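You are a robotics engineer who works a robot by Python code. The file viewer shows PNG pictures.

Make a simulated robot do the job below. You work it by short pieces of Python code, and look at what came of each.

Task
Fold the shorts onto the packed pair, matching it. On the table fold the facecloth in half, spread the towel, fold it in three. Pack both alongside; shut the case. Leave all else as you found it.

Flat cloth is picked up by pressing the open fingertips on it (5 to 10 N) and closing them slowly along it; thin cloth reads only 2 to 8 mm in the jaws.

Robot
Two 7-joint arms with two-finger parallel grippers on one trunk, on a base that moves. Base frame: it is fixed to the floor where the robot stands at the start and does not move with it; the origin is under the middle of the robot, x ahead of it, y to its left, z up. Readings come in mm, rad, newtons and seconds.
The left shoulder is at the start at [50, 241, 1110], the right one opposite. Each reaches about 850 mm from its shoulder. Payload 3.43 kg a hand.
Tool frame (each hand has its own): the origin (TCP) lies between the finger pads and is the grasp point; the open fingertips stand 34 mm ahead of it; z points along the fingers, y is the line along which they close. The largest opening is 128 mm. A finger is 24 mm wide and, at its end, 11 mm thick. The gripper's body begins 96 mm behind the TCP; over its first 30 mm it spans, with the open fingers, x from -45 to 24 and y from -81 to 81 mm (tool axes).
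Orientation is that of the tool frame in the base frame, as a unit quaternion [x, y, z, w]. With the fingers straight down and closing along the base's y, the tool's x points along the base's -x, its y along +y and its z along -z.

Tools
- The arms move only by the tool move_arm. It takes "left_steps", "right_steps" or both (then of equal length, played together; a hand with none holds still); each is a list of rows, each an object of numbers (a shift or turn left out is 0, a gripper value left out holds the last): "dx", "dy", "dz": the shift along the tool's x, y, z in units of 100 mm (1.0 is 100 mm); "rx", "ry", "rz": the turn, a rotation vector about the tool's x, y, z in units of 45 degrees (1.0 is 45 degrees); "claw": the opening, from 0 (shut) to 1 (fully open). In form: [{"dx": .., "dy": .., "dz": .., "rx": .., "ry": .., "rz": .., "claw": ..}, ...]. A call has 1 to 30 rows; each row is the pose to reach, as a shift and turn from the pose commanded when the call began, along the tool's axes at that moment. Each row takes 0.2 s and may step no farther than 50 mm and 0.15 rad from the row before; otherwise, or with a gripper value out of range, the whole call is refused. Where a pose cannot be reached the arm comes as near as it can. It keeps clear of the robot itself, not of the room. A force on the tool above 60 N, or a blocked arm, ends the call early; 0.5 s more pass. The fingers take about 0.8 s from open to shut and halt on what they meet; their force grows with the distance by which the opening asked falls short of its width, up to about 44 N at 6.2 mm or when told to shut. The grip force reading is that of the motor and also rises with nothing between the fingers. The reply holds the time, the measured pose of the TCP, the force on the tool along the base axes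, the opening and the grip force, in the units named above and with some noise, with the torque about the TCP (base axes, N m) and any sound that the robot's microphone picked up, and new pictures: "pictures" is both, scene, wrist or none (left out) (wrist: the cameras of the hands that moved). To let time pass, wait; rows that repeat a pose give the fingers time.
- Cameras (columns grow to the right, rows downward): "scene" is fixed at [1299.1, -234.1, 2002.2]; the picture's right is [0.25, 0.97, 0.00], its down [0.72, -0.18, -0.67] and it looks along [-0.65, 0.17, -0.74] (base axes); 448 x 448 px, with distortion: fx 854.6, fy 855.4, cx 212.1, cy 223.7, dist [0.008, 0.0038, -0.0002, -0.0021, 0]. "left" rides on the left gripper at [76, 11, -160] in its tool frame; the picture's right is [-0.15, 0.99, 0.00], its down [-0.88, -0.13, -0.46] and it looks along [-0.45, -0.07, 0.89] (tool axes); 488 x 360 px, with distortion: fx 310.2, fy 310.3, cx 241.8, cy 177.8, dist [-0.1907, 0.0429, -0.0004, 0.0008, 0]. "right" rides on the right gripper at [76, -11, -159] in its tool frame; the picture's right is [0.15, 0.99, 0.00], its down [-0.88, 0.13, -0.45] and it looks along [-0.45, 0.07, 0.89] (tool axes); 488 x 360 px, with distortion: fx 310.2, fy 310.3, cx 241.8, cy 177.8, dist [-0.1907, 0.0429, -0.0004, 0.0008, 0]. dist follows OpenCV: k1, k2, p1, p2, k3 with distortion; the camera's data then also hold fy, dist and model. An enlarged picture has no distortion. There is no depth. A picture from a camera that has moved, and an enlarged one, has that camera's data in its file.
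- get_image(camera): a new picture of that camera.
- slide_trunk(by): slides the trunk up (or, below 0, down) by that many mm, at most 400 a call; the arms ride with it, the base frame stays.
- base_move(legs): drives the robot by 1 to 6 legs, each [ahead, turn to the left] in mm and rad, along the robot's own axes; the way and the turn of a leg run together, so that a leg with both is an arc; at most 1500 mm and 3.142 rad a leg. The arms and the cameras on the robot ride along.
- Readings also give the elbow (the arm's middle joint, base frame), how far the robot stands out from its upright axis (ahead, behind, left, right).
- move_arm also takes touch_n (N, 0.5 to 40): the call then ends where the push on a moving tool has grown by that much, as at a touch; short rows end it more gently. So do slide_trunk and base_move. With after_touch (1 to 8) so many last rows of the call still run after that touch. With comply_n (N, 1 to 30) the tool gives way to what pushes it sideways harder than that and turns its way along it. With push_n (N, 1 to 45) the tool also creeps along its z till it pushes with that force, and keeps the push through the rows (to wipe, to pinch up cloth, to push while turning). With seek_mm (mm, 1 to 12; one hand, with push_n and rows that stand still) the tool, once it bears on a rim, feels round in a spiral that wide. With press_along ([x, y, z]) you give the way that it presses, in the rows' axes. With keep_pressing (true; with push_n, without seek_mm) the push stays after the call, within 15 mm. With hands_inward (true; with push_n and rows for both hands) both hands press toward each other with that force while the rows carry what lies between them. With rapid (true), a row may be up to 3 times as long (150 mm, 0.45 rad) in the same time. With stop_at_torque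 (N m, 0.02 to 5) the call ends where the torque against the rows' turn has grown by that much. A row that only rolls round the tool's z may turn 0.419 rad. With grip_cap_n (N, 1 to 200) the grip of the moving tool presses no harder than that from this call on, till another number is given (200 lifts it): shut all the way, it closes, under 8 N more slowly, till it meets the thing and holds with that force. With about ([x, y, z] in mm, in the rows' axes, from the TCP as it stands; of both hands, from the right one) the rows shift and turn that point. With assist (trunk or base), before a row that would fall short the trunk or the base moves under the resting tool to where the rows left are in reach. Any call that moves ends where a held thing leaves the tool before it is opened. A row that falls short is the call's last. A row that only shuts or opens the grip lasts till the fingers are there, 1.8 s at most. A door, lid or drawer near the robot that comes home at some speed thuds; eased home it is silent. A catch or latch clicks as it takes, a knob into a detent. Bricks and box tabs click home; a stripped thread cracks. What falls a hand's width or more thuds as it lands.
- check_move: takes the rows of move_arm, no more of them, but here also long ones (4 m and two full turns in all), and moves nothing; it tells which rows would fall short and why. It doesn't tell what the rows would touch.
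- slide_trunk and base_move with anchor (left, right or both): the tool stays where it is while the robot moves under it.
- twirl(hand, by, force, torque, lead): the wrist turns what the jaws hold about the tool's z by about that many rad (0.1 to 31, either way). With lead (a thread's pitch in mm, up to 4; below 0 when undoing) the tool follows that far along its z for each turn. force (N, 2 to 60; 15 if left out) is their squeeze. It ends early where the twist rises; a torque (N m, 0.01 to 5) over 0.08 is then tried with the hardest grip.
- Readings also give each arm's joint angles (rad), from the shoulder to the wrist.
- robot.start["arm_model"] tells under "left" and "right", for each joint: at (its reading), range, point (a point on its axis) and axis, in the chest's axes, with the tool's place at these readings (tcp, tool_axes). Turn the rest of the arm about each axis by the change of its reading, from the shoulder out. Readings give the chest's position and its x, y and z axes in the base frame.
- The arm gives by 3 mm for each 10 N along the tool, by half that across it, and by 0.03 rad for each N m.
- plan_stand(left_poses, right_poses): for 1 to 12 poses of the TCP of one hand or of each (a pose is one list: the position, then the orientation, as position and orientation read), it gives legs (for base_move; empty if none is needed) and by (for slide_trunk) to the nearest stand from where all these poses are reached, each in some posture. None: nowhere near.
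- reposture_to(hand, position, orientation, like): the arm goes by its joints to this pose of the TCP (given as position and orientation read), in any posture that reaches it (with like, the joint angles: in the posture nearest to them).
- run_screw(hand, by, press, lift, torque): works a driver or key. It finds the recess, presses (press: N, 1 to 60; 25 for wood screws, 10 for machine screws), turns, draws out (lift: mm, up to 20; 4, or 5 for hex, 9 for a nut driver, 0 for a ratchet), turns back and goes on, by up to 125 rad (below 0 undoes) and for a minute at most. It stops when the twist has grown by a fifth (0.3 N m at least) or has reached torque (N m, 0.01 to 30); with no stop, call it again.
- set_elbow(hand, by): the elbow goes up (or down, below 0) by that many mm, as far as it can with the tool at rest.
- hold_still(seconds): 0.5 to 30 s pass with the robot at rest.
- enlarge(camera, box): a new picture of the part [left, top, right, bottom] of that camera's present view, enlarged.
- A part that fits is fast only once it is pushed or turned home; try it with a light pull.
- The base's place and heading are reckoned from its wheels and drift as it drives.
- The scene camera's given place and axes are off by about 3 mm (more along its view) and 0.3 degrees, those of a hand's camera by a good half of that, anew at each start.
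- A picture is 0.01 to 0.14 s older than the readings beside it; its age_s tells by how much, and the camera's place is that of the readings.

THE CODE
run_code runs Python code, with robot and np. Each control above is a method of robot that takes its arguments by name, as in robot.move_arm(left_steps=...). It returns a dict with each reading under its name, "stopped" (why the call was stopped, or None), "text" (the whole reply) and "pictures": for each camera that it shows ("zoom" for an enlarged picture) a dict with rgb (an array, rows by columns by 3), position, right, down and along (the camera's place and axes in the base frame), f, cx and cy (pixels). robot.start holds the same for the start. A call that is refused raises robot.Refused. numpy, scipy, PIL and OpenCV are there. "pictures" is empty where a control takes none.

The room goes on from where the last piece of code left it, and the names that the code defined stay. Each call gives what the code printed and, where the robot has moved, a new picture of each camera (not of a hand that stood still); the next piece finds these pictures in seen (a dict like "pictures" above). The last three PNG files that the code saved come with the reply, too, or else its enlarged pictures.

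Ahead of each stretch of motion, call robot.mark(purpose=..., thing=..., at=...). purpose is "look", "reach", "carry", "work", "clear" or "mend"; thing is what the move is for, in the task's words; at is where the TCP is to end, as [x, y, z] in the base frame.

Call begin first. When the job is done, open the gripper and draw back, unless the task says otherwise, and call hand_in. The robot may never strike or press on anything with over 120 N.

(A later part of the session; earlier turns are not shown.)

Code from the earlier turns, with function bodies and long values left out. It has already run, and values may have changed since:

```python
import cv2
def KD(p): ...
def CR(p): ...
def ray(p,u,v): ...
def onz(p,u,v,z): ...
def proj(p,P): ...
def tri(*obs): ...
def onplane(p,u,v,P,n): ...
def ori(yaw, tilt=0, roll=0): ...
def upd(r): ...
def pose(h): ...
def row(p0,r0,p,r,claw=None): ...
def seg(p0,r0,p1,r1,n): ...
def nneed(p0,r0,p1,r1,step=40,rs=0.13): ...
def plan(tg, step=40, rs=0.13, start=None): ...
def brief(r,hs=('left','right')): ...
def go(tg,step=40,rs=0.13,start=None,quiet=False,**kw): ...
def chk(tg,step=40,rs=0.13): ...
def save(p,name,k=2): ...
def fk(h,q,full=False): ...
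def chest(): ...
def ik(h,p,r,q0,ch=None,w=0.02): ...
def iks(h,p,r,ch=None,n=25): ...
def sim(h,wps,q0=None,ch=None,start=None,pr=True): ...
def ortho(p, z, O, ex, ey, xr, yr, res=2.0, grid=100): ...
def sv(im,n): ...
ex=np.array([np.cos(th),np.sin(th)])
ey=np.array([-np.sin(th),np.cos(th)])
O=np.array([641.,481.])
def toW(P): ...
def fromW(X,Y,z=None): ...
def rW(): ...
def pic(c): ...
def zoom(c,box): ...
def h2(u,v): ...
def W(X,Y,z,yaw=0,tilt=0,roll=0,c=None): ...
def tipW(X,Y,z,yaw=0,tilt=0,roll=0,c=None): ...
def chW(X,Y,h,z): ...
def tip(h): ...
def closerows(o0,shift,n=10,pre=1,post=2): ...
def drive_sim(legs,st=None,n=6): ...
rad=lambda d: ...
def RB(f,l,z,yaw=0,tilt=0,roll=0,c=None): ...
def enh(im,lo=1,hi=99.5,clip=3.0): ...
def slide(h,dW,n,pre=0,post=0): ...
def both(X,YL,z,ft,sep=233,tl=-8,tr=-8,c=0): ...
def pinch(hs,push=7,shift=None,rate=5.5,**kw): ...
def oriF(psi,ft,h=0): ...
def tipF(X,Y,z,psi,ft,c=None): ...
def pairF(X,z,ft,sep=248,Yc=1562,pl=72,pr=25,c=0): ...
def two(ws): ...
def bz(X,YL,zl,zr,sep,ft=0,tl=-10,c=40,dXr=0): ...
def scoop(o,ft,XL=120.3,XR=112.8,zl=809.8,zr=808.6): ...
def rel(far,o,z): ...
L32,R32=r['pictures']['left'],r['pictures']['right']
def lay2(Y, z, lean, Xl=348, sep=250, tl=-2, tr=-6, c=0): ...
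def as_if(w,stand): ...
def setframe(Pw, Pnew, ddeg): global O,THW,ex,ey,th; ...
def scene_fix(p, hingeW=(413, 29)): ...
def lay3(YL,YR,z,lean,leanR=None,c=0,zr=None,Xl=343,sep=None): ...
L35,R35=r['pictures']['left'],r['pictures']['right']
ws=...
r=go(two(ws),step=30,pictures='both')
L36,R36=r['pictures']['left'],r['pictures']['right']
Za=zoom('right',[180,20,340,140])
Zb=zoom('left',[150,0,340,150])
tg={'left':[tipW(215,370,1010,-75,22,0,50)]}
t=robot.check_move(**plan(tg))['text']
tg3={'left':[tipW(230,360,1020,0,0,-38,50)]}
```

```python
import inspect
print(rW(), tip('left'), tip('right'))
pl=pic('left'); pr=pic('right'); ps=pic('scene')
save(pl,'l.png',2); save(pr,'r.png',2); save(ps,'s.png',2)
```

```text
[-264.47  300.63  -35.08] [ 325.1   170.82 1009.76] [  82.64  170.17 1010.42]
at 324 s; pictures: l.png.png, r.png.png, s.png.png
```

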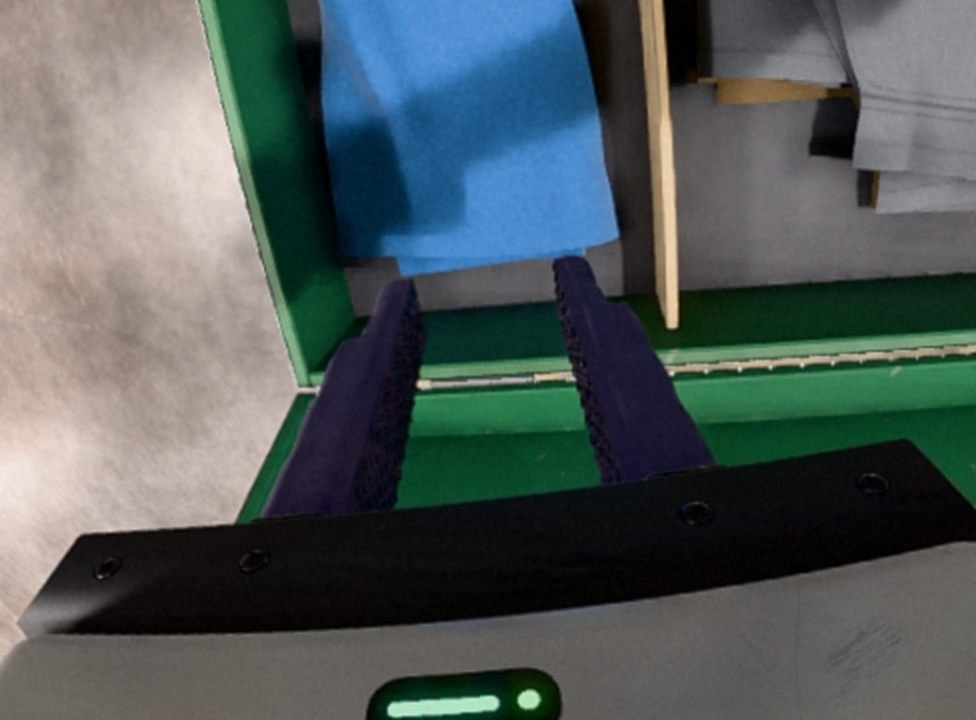

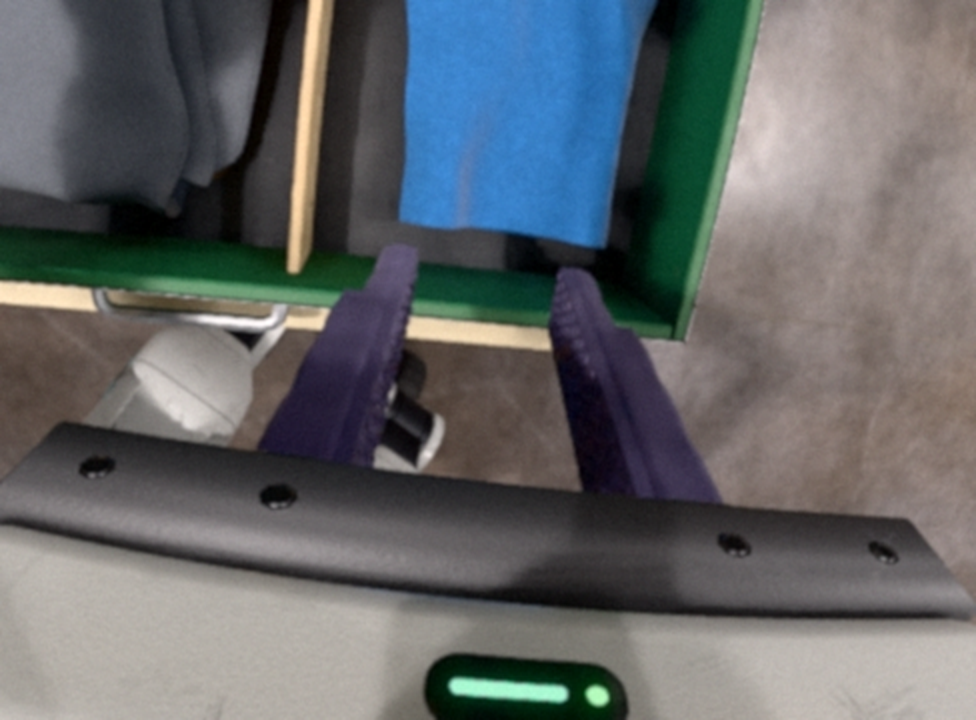

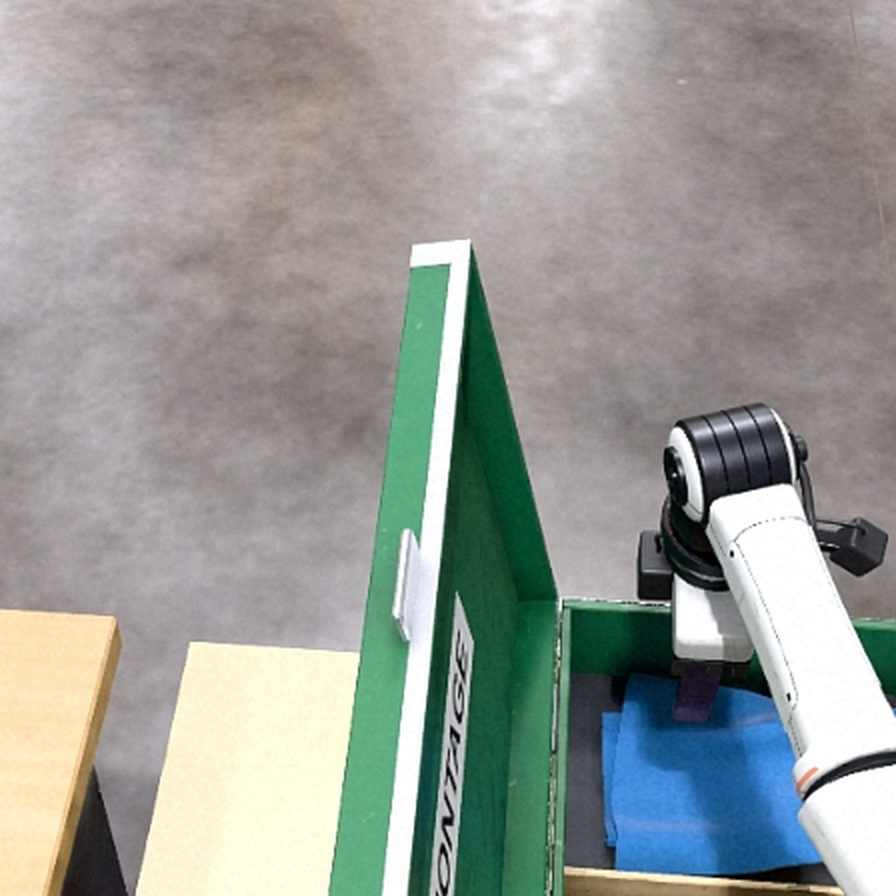

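```python
z1=zoom('right',[185,60,325,150]); 
sv(enh(z1['rgb']) if True else z1['rgb'],'z1')
a=ortho(pl,815,O,ex,ey,(20,420),(0,300),0.6,50); b=ortho(pr,815,O,ex,ey,(20,420),(0,300),0.6,50)
sv(np.hstack([a,b]),'o')
z2=zoom('left',[150,60,330,160]); sv(z2['rgb'],'z2')
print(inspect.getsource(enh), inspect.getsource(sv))
```

```text
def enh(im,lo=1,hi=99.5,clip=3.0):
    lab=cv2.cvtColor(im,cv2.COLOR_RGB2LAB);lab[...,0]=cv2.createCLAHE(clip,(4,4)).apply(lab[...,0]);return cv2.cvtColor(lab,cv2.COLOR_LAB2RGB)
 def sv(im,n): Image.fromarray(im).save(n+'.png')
at 324 s; pictures: z1.png, o.png, z2.png
```

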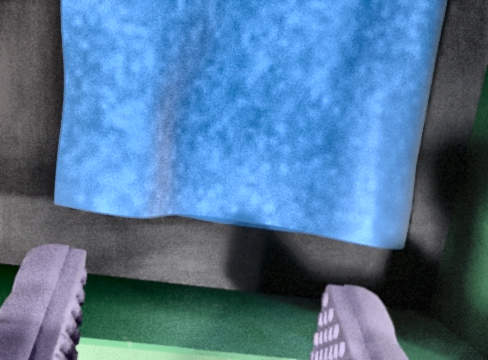

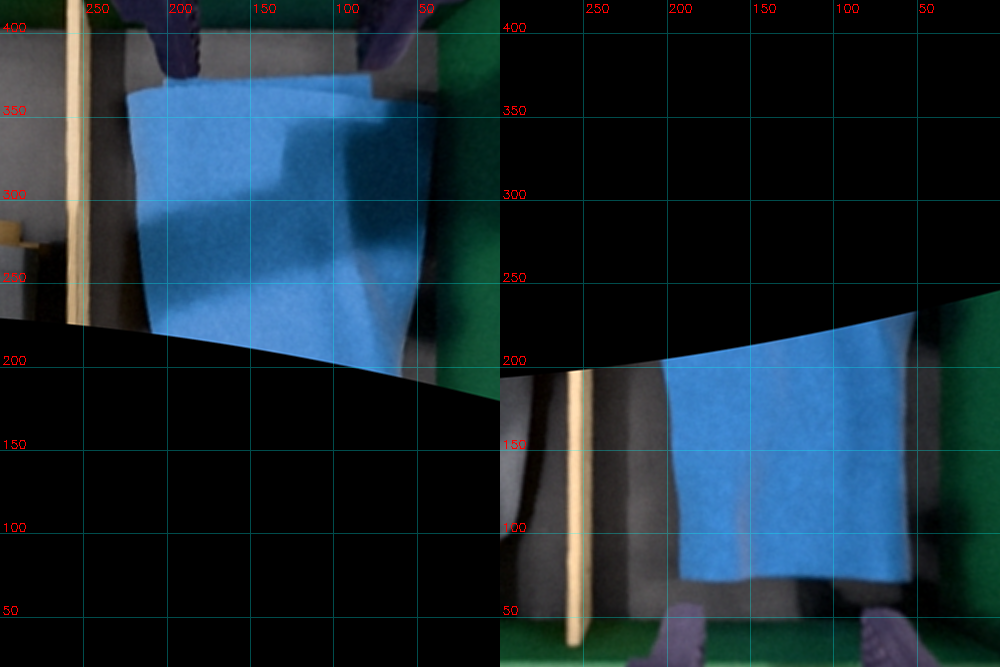

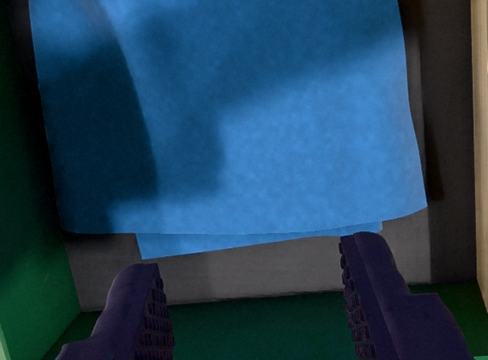

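```python
def mv(h,X,Y,z,c=None,r=None):
    r=r or pose(h)[1];return (fromW(X,Y,z)-r.apply([0,0,34]),r,c)
for h in ('left','right'): print(h,pose(h)[1].apply([0,0,1]).round(3))
tg={'left':[mv('left',343,186,845,14)],'right':[mv('right',101,174,845,14)]}
chk(tg)
robot.mark(purpose='mend',thing='towel',at=list(map(float,tg['right'][0][0])))
r=go(tg,step=35,pictures='wrist')
pl,pr=r['pictures']['left'],r['pictures']['right']
a=ortho(pl,820,O,ex,ey,(20,420),(0,300),0.6,50); b=ortho(pr,820,O,ex,ey,(20,420),(0,300),0.6,50)
sv(np.hstack([a,b]),'o')
```

```text
left [-0.13  0.07 -0.99]
right [-0.16 -0.06 -0.98]
every row is in reach
t 325.2 stopped: None
  left [727.0, 69.5, 878.3] F [-0.5, -0.3, 0.8] open 13.9 grip 0.1 q [1.382, 0.723, -1.616, 1.283, -1.571, 1.251, -1.983] elb [1047.0, 102.0, 1174.0]
  right [785.6, 309.9, 877.7] F [2.8, -2.3, -0.8] open 14.5 grip 0.1 q [1.546, -0.187, -1.902, 1.531, -1.742, 1.326, 1.148] elb [629.1, 532.0, 1207.0]
  left joints allow a turn about the tool's z of [0.873, -4.887]
  right joints allow a turn about the tool's z of [1.92, -4.014]
  trunk travel left (down, up) [-392.0, 9.0]
  robot x, y, heading [1005.5, 621.4, -2.471]
  stands out [610.0, 280.0, 490.0, 300.0]
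  chest position [1006.7, 620.6, 1220.5]
at 325 s; pictures: scene, right, left, o.png
```

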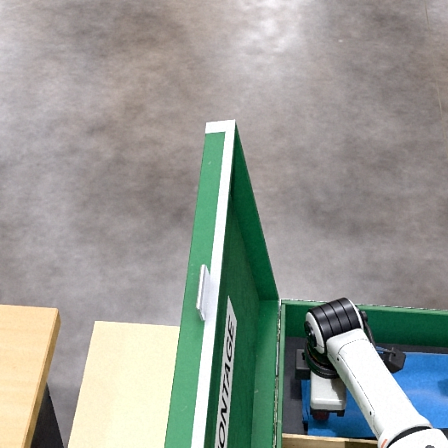

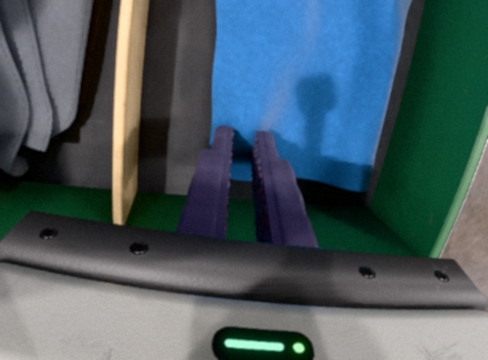

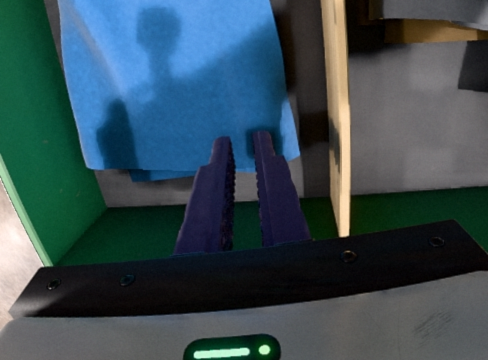

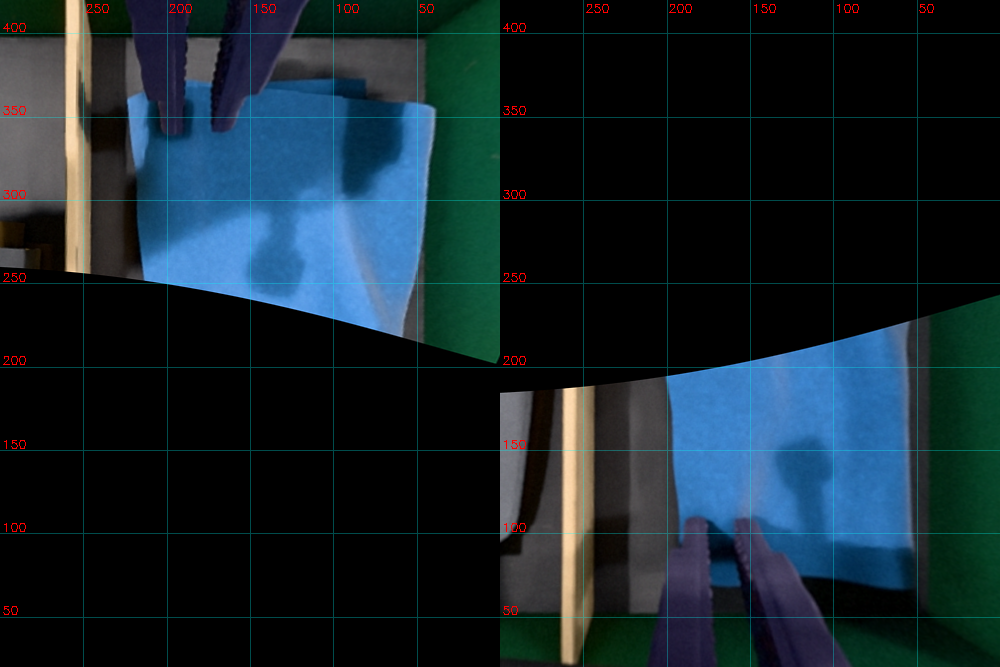

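```python
z1=zoom('right',[255,90,395,200]); z2=zoom('right',[165,20,305,180]); z3=zoom('left',[60,110,220,200])
def gam(im,g=.55): return (255*(im/255.)**g).astype('u1')
sv(cv2.resize(gam(z1['rgb']),None,fx=2,fy=2,interpolation=cv2.INTER_CUBIC),'z1')
sv(cv2.resize(gam(z2['rgb'],.8),None,fx=2,fy=2,interpolation=cv2.INTER_CUBIC),'z2')
sv(cv2.resize(gam(z3['rgb']),None,fx=2,fy=2,interpolation=cv2.INTER_CUBIC),'z3')
print(toW(pr['position']),toW(pl['position']))
```

```text
[ 156.61  211.76 1041.3 ] [ 273.26  224.62 1037.  ]
at 325 s; pictures: z1.png, z2.png, z3.png
```

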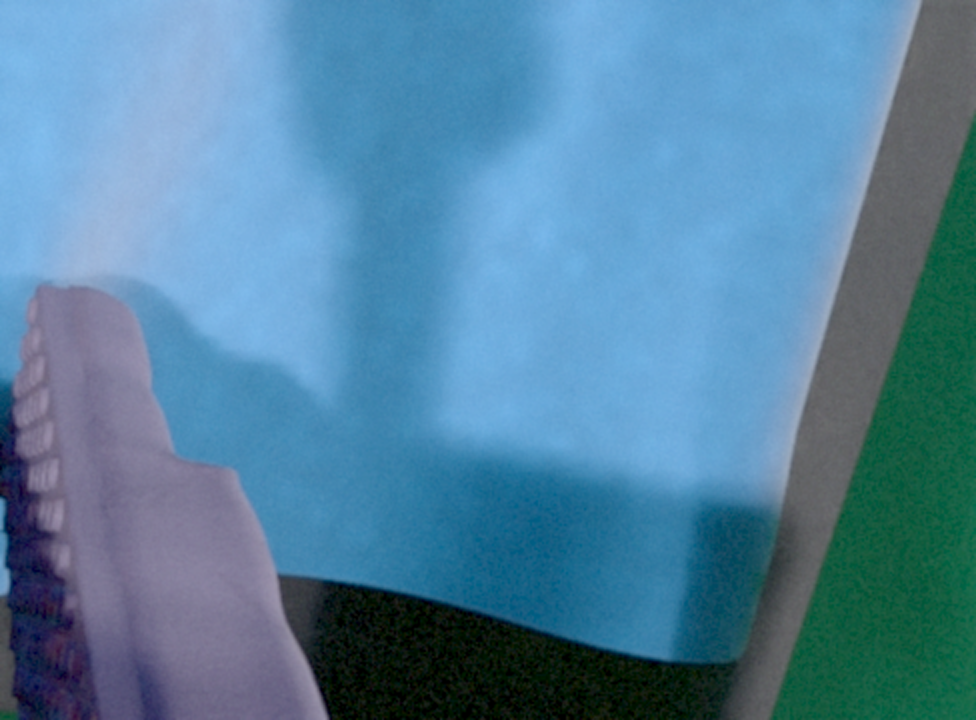

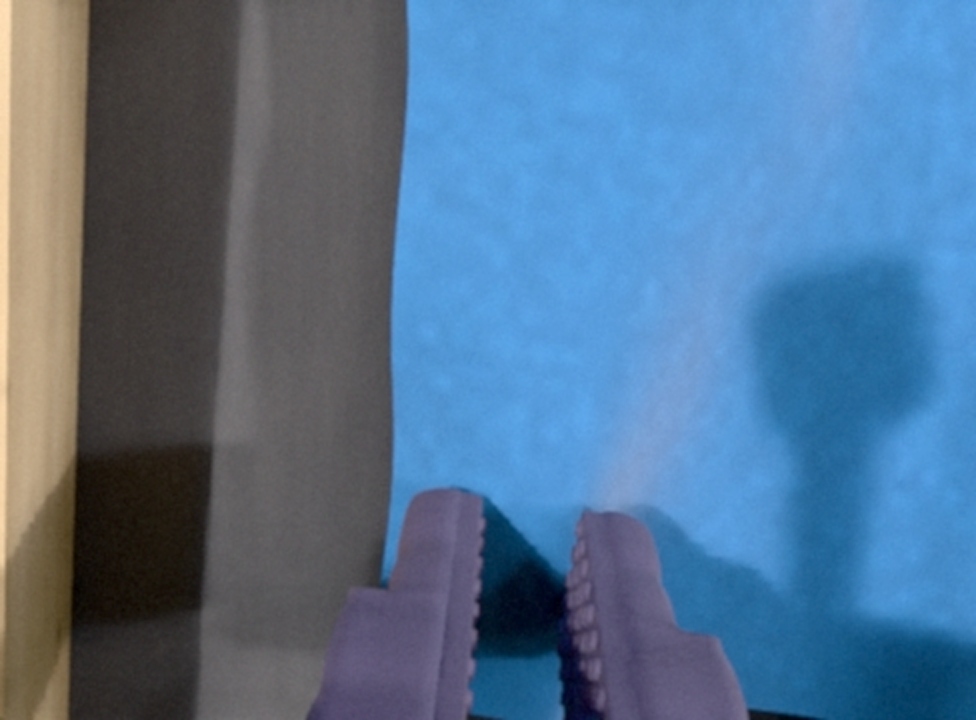

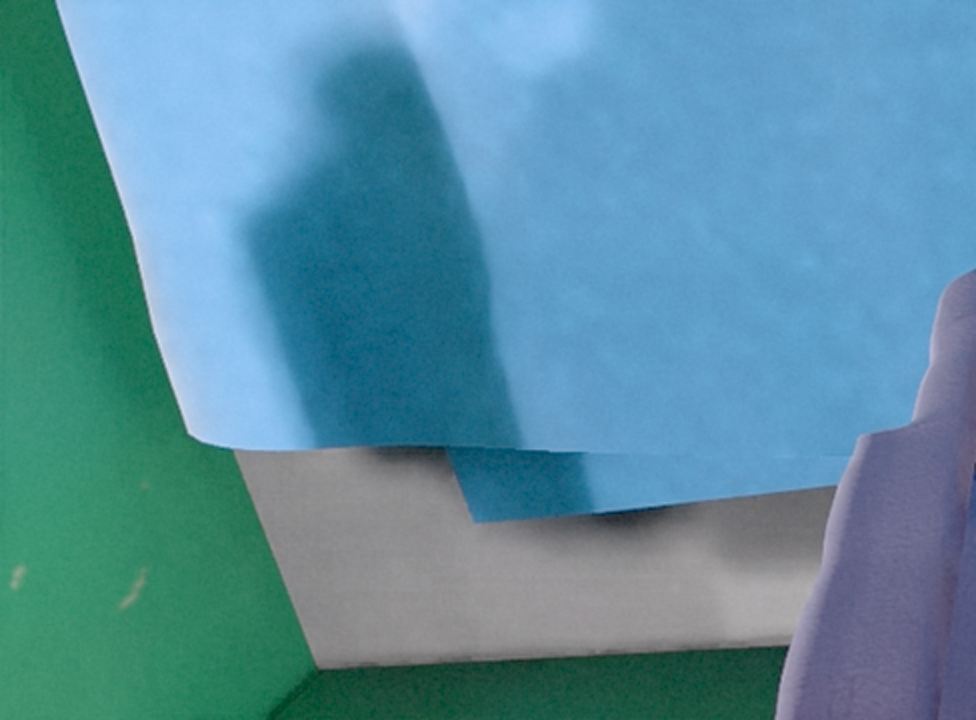

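```python
robot.mark(purpose='mend',thing='towel',at=list(map(float,mv('right',101,226,825)[0])))
r=upd(robot.move_arm(left_steps=[{}]*8,right_steps=[{}]*8,push_n=4))
print(r['stopped'],tip('left').round(1),tip('right').round(1),r['left_force'],r['right_force'])
r=upd(robot.move_arm(left_steps=slide('left',(0,10,0),4),right_steps=slide('right',(0,26,0),4),push_n=4,pictures='wrist'))
print(r['stopped'],tip('left').round(1),tip('right').round(1),r['left_force'],r['right_force'])
pl,pr=r['pictures']['left'],r['pictures']['right']
a=ortho(pl,822,O,ex,ey,(20,420),(0,300),0.6,50); b=ortho(pr,822,O,ex,ey,(20,420),(0,300),0.6,50)
sv(np.hstack([a,b]),'o')
```

```text
Traceback (most recent call last):
  File "code101", line 3, in <module>
    print(r['stopped'],tip('left').round(1),tip('right').round(1),r['left_force'],r['right_force'])
                                                                  ~^^^^^^^^^^^^^^
KeyError: 'left_force'
at 327 s; pictures: scene, right, left
```

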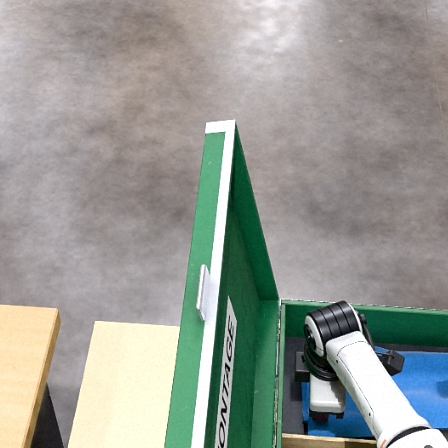

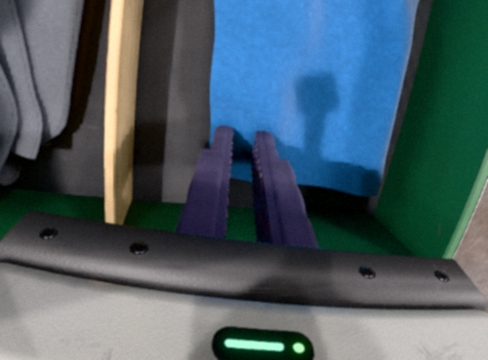

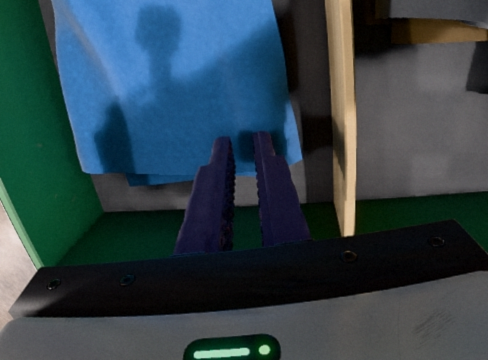

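```python
print(r['text']);print(tip('left').round(1),tip('right').round(1));print(list(r.keys()))
```

```text
time_s: 327.1
left_position: [725.2, 70.0, 869.5]
left_orientation: [0.8, 0.596, -0.029, -0.067]
left_ft_force: [0.3, 0.3, 0.5]
left_mean force: [-0.38, -0.06, 0.61]
left_torque: [0.2, -0.08, 0.06]
left_opening: 13.9
left_grip_force: 0.0
left_joint angles: [1.368, 0.712, -1.62, 1.265, -1.576, 1.236, -1.986]
left_elbow: [1044.0, 103.0, 1170.0]
right_position: [783.3, 308.9, 865.6]
right_orientation: [-0.599, 0.796, 0.025, -0.084]
right_ft_force: [2.0, -2.4, 0.7]
right_mean force: [2.25, -2.53, -0.23]
right_torque: [0.24, 0.42, -0.32]
right_opening: 14.3
right_grip_force: 0.1
right_joint angles: [1.525, -0.19, -1.922, 1.513, -1.759, 1.307, 1.145]
right_elbow: [630.0, 531.0, 1200.0]
left joints allow a turn about the tool's z of: [0.873, -4.887]
right joints allow a turn about the tool's z of: [1.92, -4.014]
trunk travel left (down, up): [-392.0, 9.0]
robot x, y, heading: [1005.5, 621.3, -2.471]
stands out: [610.0, 280.0, 490.0, 300.0]
chest position: [1006.7, 620.5, 1220.4]
chest axes: [[-0.7835, -0.6214, 0.0], [0.6214, -0.7835, 0.0], [0.0, 0.0, 1.0]]
[342.7 183.7 835.9] [101.8 171.6 832.1]
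['stopped', 'text', 'time_s', 'left_position', 'left_orientation', 'left_ft_force', 'left_mean force', 'left_torque', 'left_opening', 'left_grip_force', 'left_joint angles', 'left_elbow', 'right_position', 'right_orientation', 'right_ft_force', 'right_mean force', 'right_torque', 'right_opening', 'right_grip_force', 'right_joint angles', 'right_elbow', "left joints allow a turn about the tool's z of", "right joints allow a turn about the tool's z of", 'trunk travel left (down, up)', 'robot x, y, heading', 'stands out', 'chest position', 'chest axes', 'pictures']
at 327 s; pictures: none, as the robot has not moved
```

```python
r=upd(robot.move_arm(left_steps=slide('left',(0,2,-8),2,post=6),right_steps=slide('right',(0,2,-5),2,post=6),push_n=4))
print(r['stopped'],tip('left').round(1),tip('right').round(1),r['left_ft_force'],r['right_ft_force'])
```

```text
None [341.5 185.2 826.5] [101.8 173.8 825.5] [0.2, 0.4, 3.7] [1.8, -2.6, 2.5]
at 329 s; pictures: scene, right, left
```

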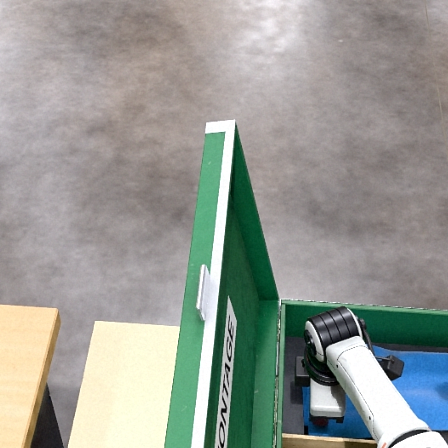

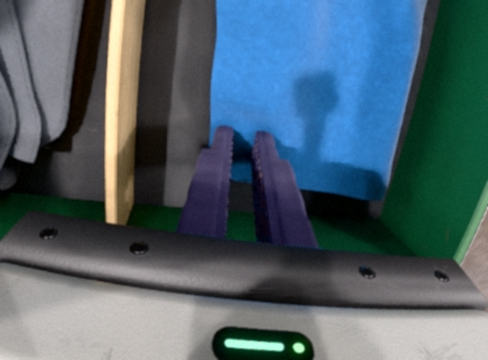

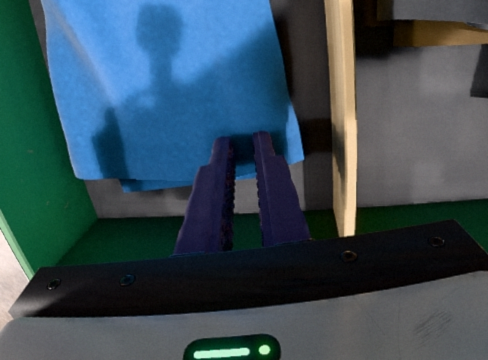

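```python
r=upd(robot.move_arm(left_steps=slide('left',(0,18,0),9),right_steps=slide('right',(0,50,0),9),push_n=4,pictures='wrist'))
print(r['stopped'],tip('left').round(1),tip('right').round(1),r['left_ft_force'],r['right_ft_force'])
pl,pr=r['pictures']['left'],r['pictures']['right']
a=ortho(pl,824,O,ex,ey,(20,420),(0,300),0.6,50); b=ortho(pr,824,O,ex,ey,(20,420),(0,300),0.6,50)
sv(np.hstack([a,b]),'o')
```

```text
None [341.6 201.5 820.4] [102.6 216.1 821.8] [-0.5, 0.9, 2.7] [-9.8, 1.7, 7.3]
at 331 s; pictures: scene, right, left, o.png
```

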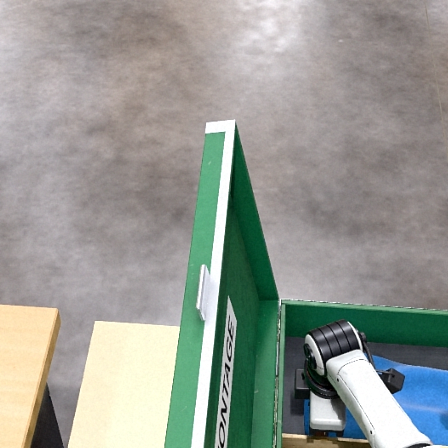

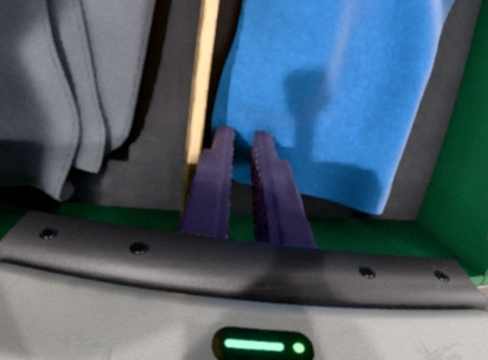

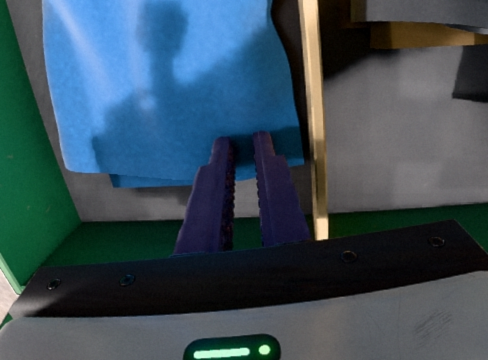

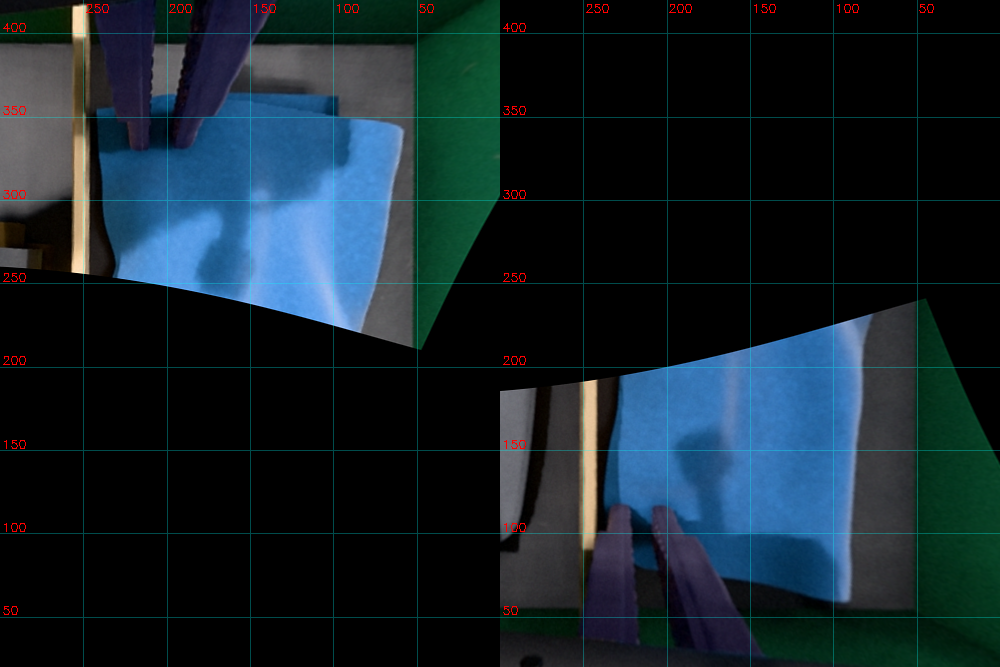

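```python
z1=zoom('right',[255,100,415,225]); z2=zoom('right',[185,0,345,150]); z3=zoom('left',[30,0,320,200])
sv(cv2.resize(gam(z1['rgb']),None,fx=2,fy=2,interpolation=cv2.INTER_CUBIC),'z1')
sv(cv2.resize(gam(z2['rgb'],.8),None,fx=2,fy=2,interpolation=cv2.INTER_CUBIC),'z2')
z4=zoom('scene',[290,330,448,448]);sv(cv2.resize(z4['rgb'],None,fx=2,fy=2,interpolation=cv2.INTER_CUBIC),'z3')
print(toW(pr['position']),toW(pl['position']))
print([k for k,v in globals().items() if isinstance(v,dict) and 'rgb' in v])
```

```text
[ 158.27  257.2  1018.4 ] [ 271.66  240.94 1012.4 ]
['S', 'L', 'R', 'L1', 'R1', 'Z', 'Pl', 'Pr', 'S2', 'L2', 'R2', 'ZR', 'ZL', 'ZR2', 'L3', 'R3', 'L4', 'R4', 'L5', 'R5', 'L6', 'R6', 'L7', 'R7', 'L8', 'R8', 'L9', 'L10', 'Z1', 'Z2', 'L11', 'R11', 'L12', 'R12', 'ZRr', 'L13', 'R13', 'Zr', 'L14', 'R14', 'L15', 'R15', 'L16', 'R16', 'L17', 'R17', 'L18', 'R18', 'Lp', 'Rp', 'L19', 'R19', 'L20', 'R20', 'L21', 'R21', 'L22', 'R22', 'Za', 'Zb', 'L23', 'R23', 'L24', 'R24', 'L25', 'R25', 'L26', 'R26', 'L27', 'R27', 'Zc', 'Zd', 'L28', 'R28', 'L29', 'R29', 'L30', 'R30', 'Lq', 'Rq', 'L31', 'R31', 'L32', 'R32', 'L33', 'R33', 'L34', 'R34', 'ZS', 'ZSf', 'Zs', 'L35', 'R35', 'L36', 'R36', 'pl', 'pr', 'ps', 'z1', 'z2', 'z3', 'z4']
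at 331 s; pictures: z1.png, z2.png, z3.png
```

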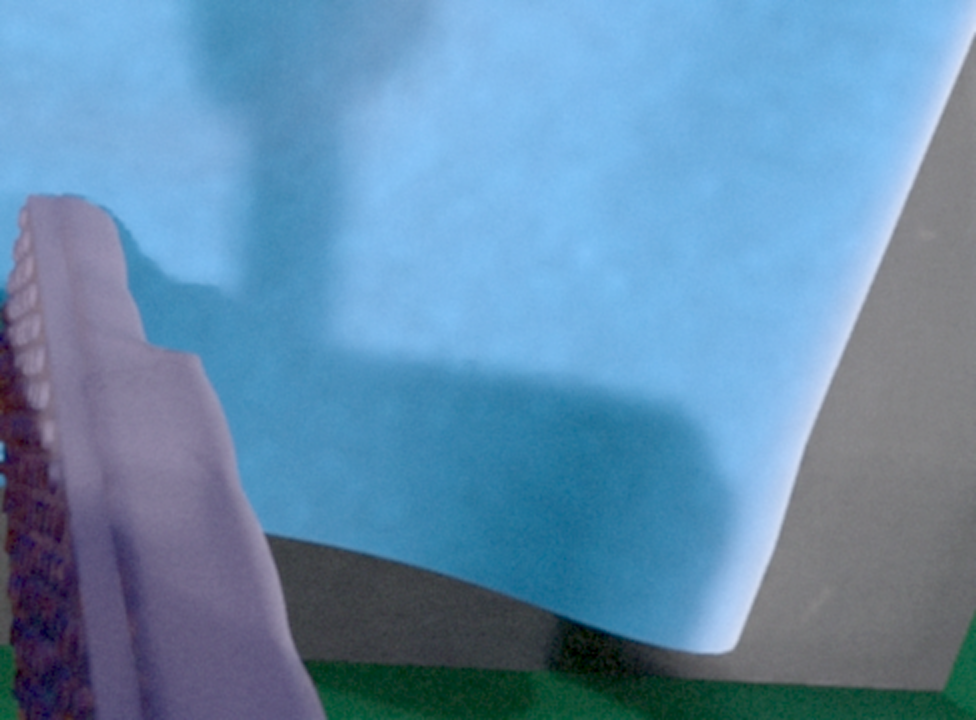

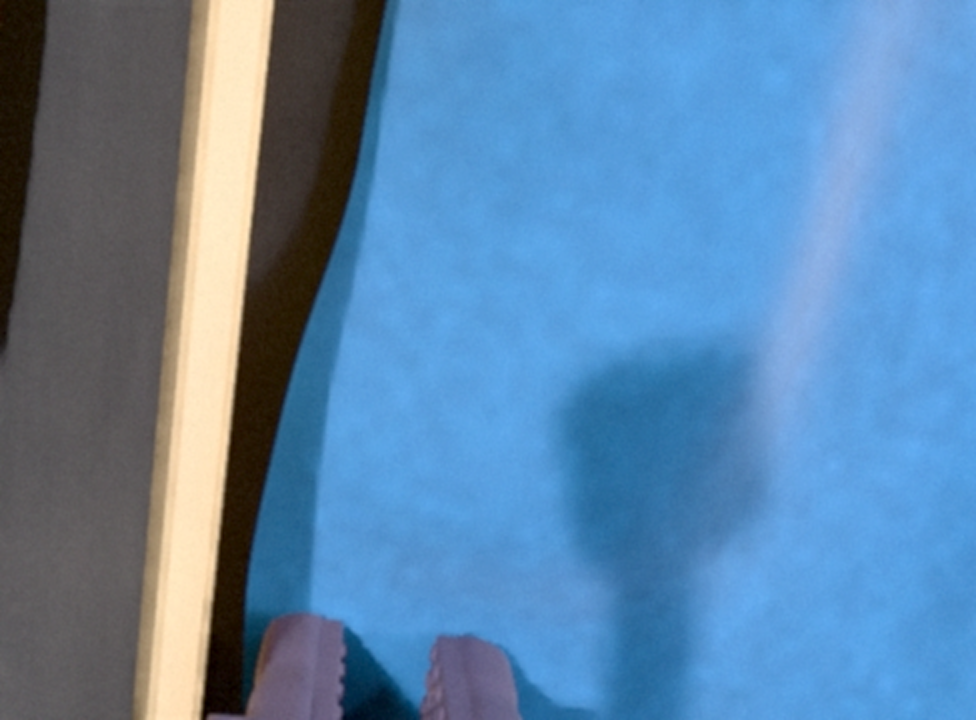

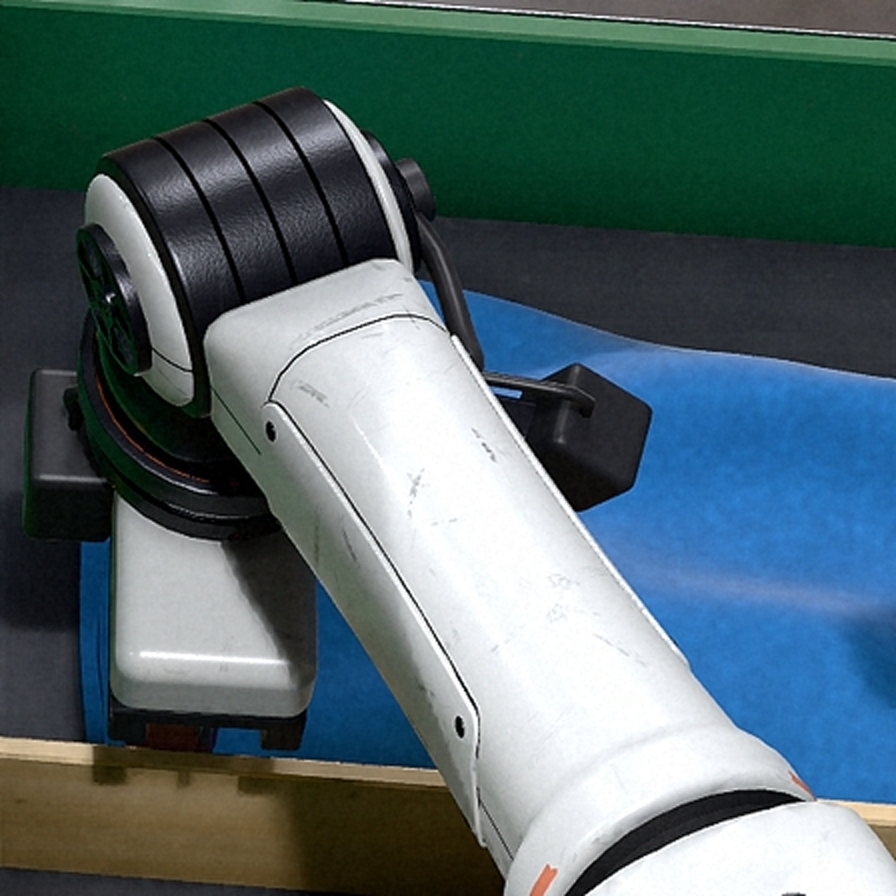

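```python
def sheet(ns,cols=4):
    ims=[]
    for n in ns:
        im=np.ascontiguousarray(globals()[n]['rgb']).copy();im=cv2.resize(im,(488,360));cv2.putText(im,n,(5,25),0,.9,(255,255,0),2);ims.append(im)
    while len(ims)%cols: ims.append(np.zeros_like(ims[0]))
    return np.vstack([np.hstack(ims[i:i+cols]) for i in range(0,len(ims),cols)])
sv(sheet(['L26','R26','L27','R27','L28','R28','L29','R29','L30','R30','Lq','Rq']),'a')
sv(sheet(['L31','R31','L32','R32','L33','R33','L34','R34','L35','R35','L36','R36']),'b')
```

```text
at 331 s; pictures: a.png, b.png
```

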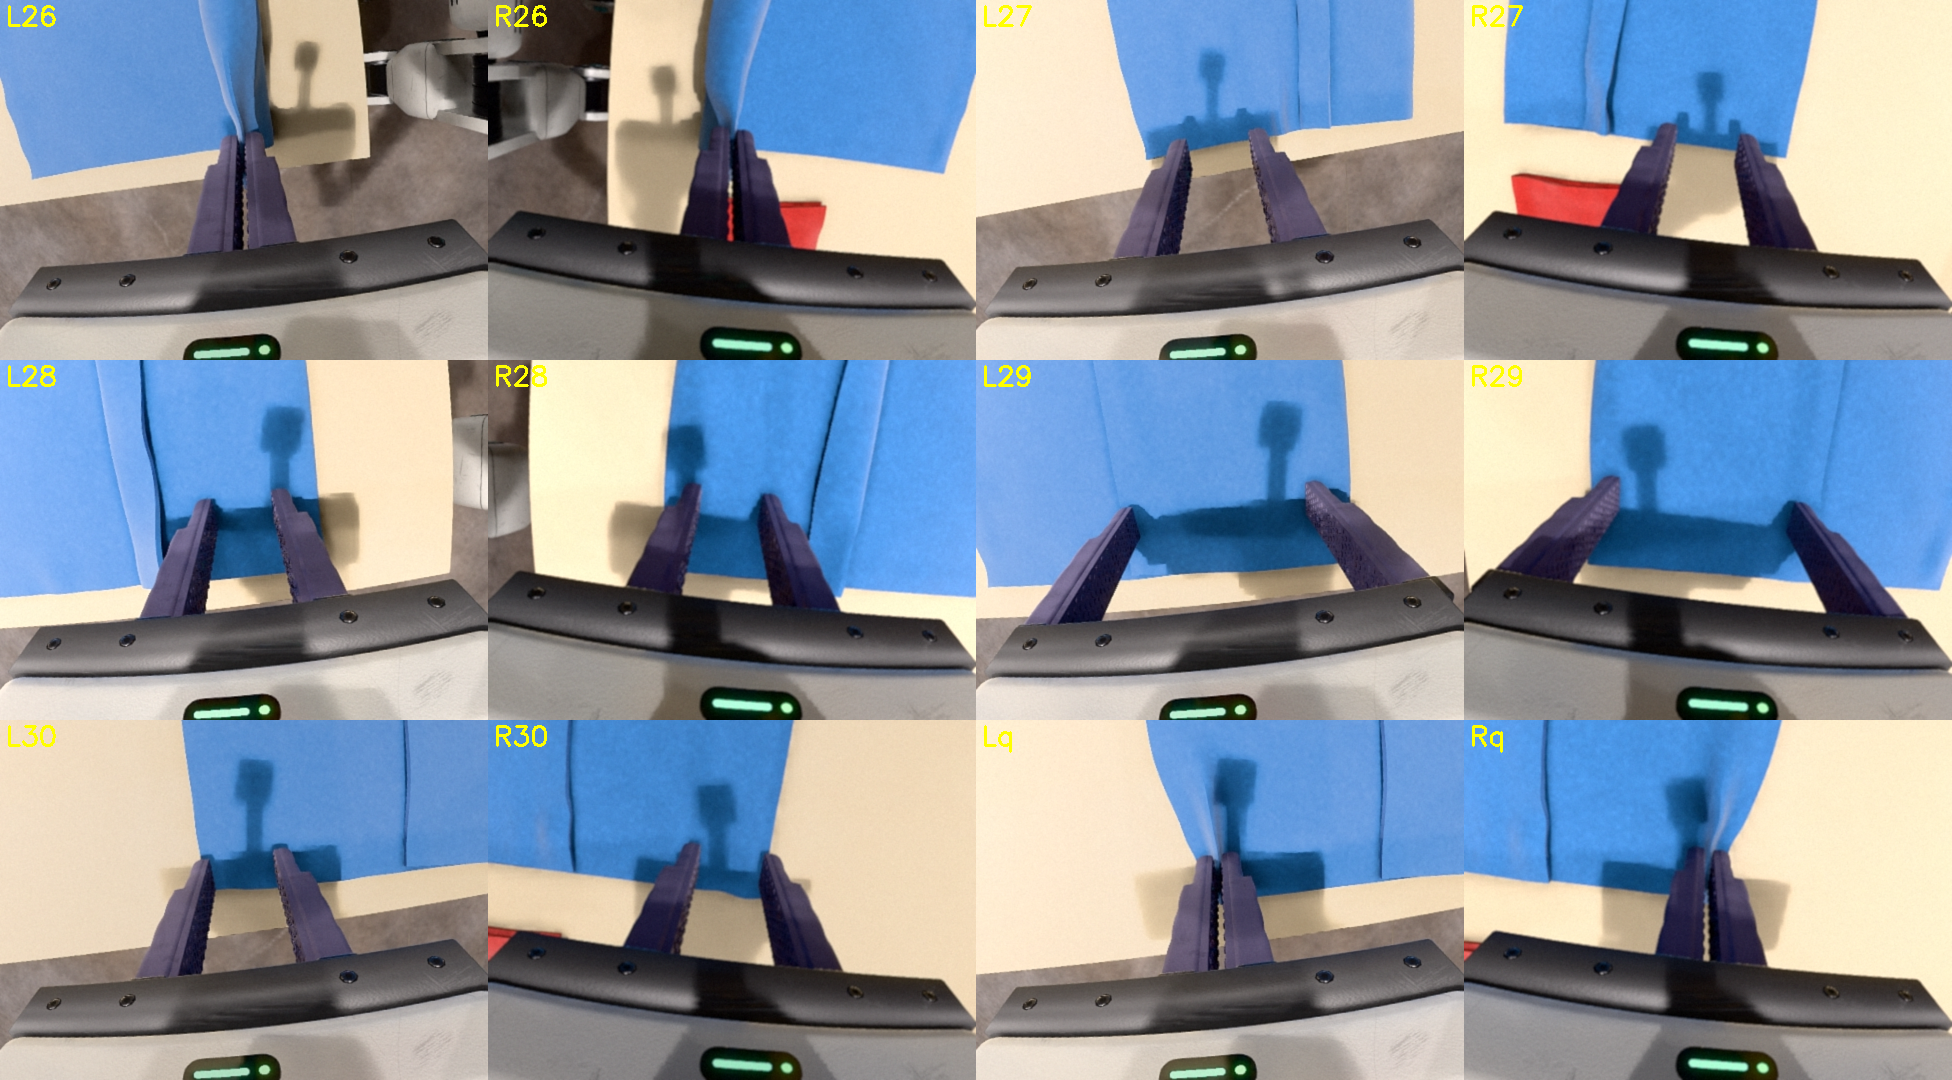

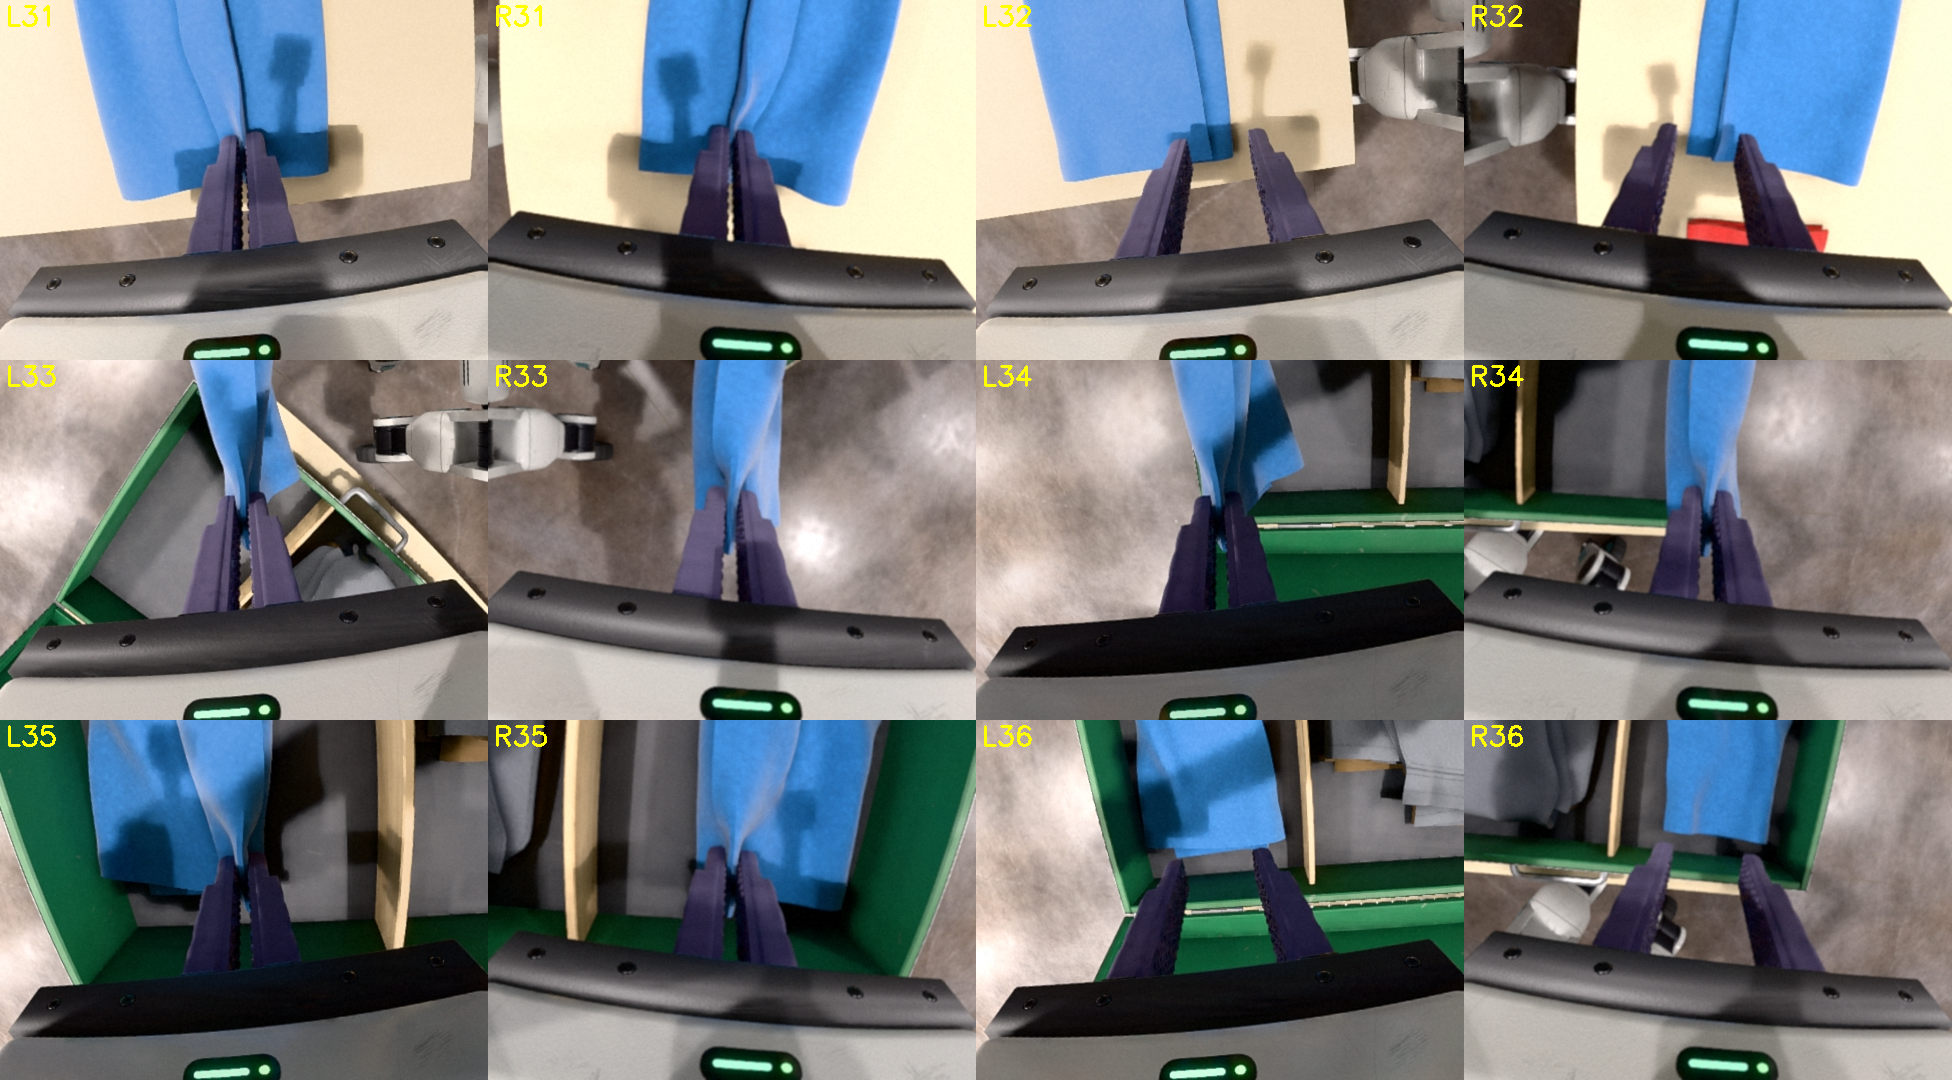

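```python
c=(np.array(L32['position'])+np.array(R32['position']))/2
d=np.array(L32['position'])-np.array(R32['position']);eyy=d[:2]/np.linalg.norm(d[:2]);exx=np.array([eyy[1],-eyy[0]])
a=ortho(L32,812,c[:2],exx,eyy,(-150,200),(-200,200),0.6,50);b=ortho(R32,812,c[:2],exx,eyy,(-150,200),(-200,200),0.6,50)
sv(np.hstack([a,b]),'a')
a=ortho(L35,824,O,ex,ey,(20,420),(0,300),0.6,50); b=ortho(R35,824,O,ex,ey,(20,420),(0,300),0.6,50)
sv(np.hstack([a,b]),'b')
print(toW(L35['position']),toW(R35['position']))
```

```text
[ 273.45  198.29 1031.  ] [ 156.75  197.93 1036.1 ]
at 331 s; pictures: a.png, b.png
```

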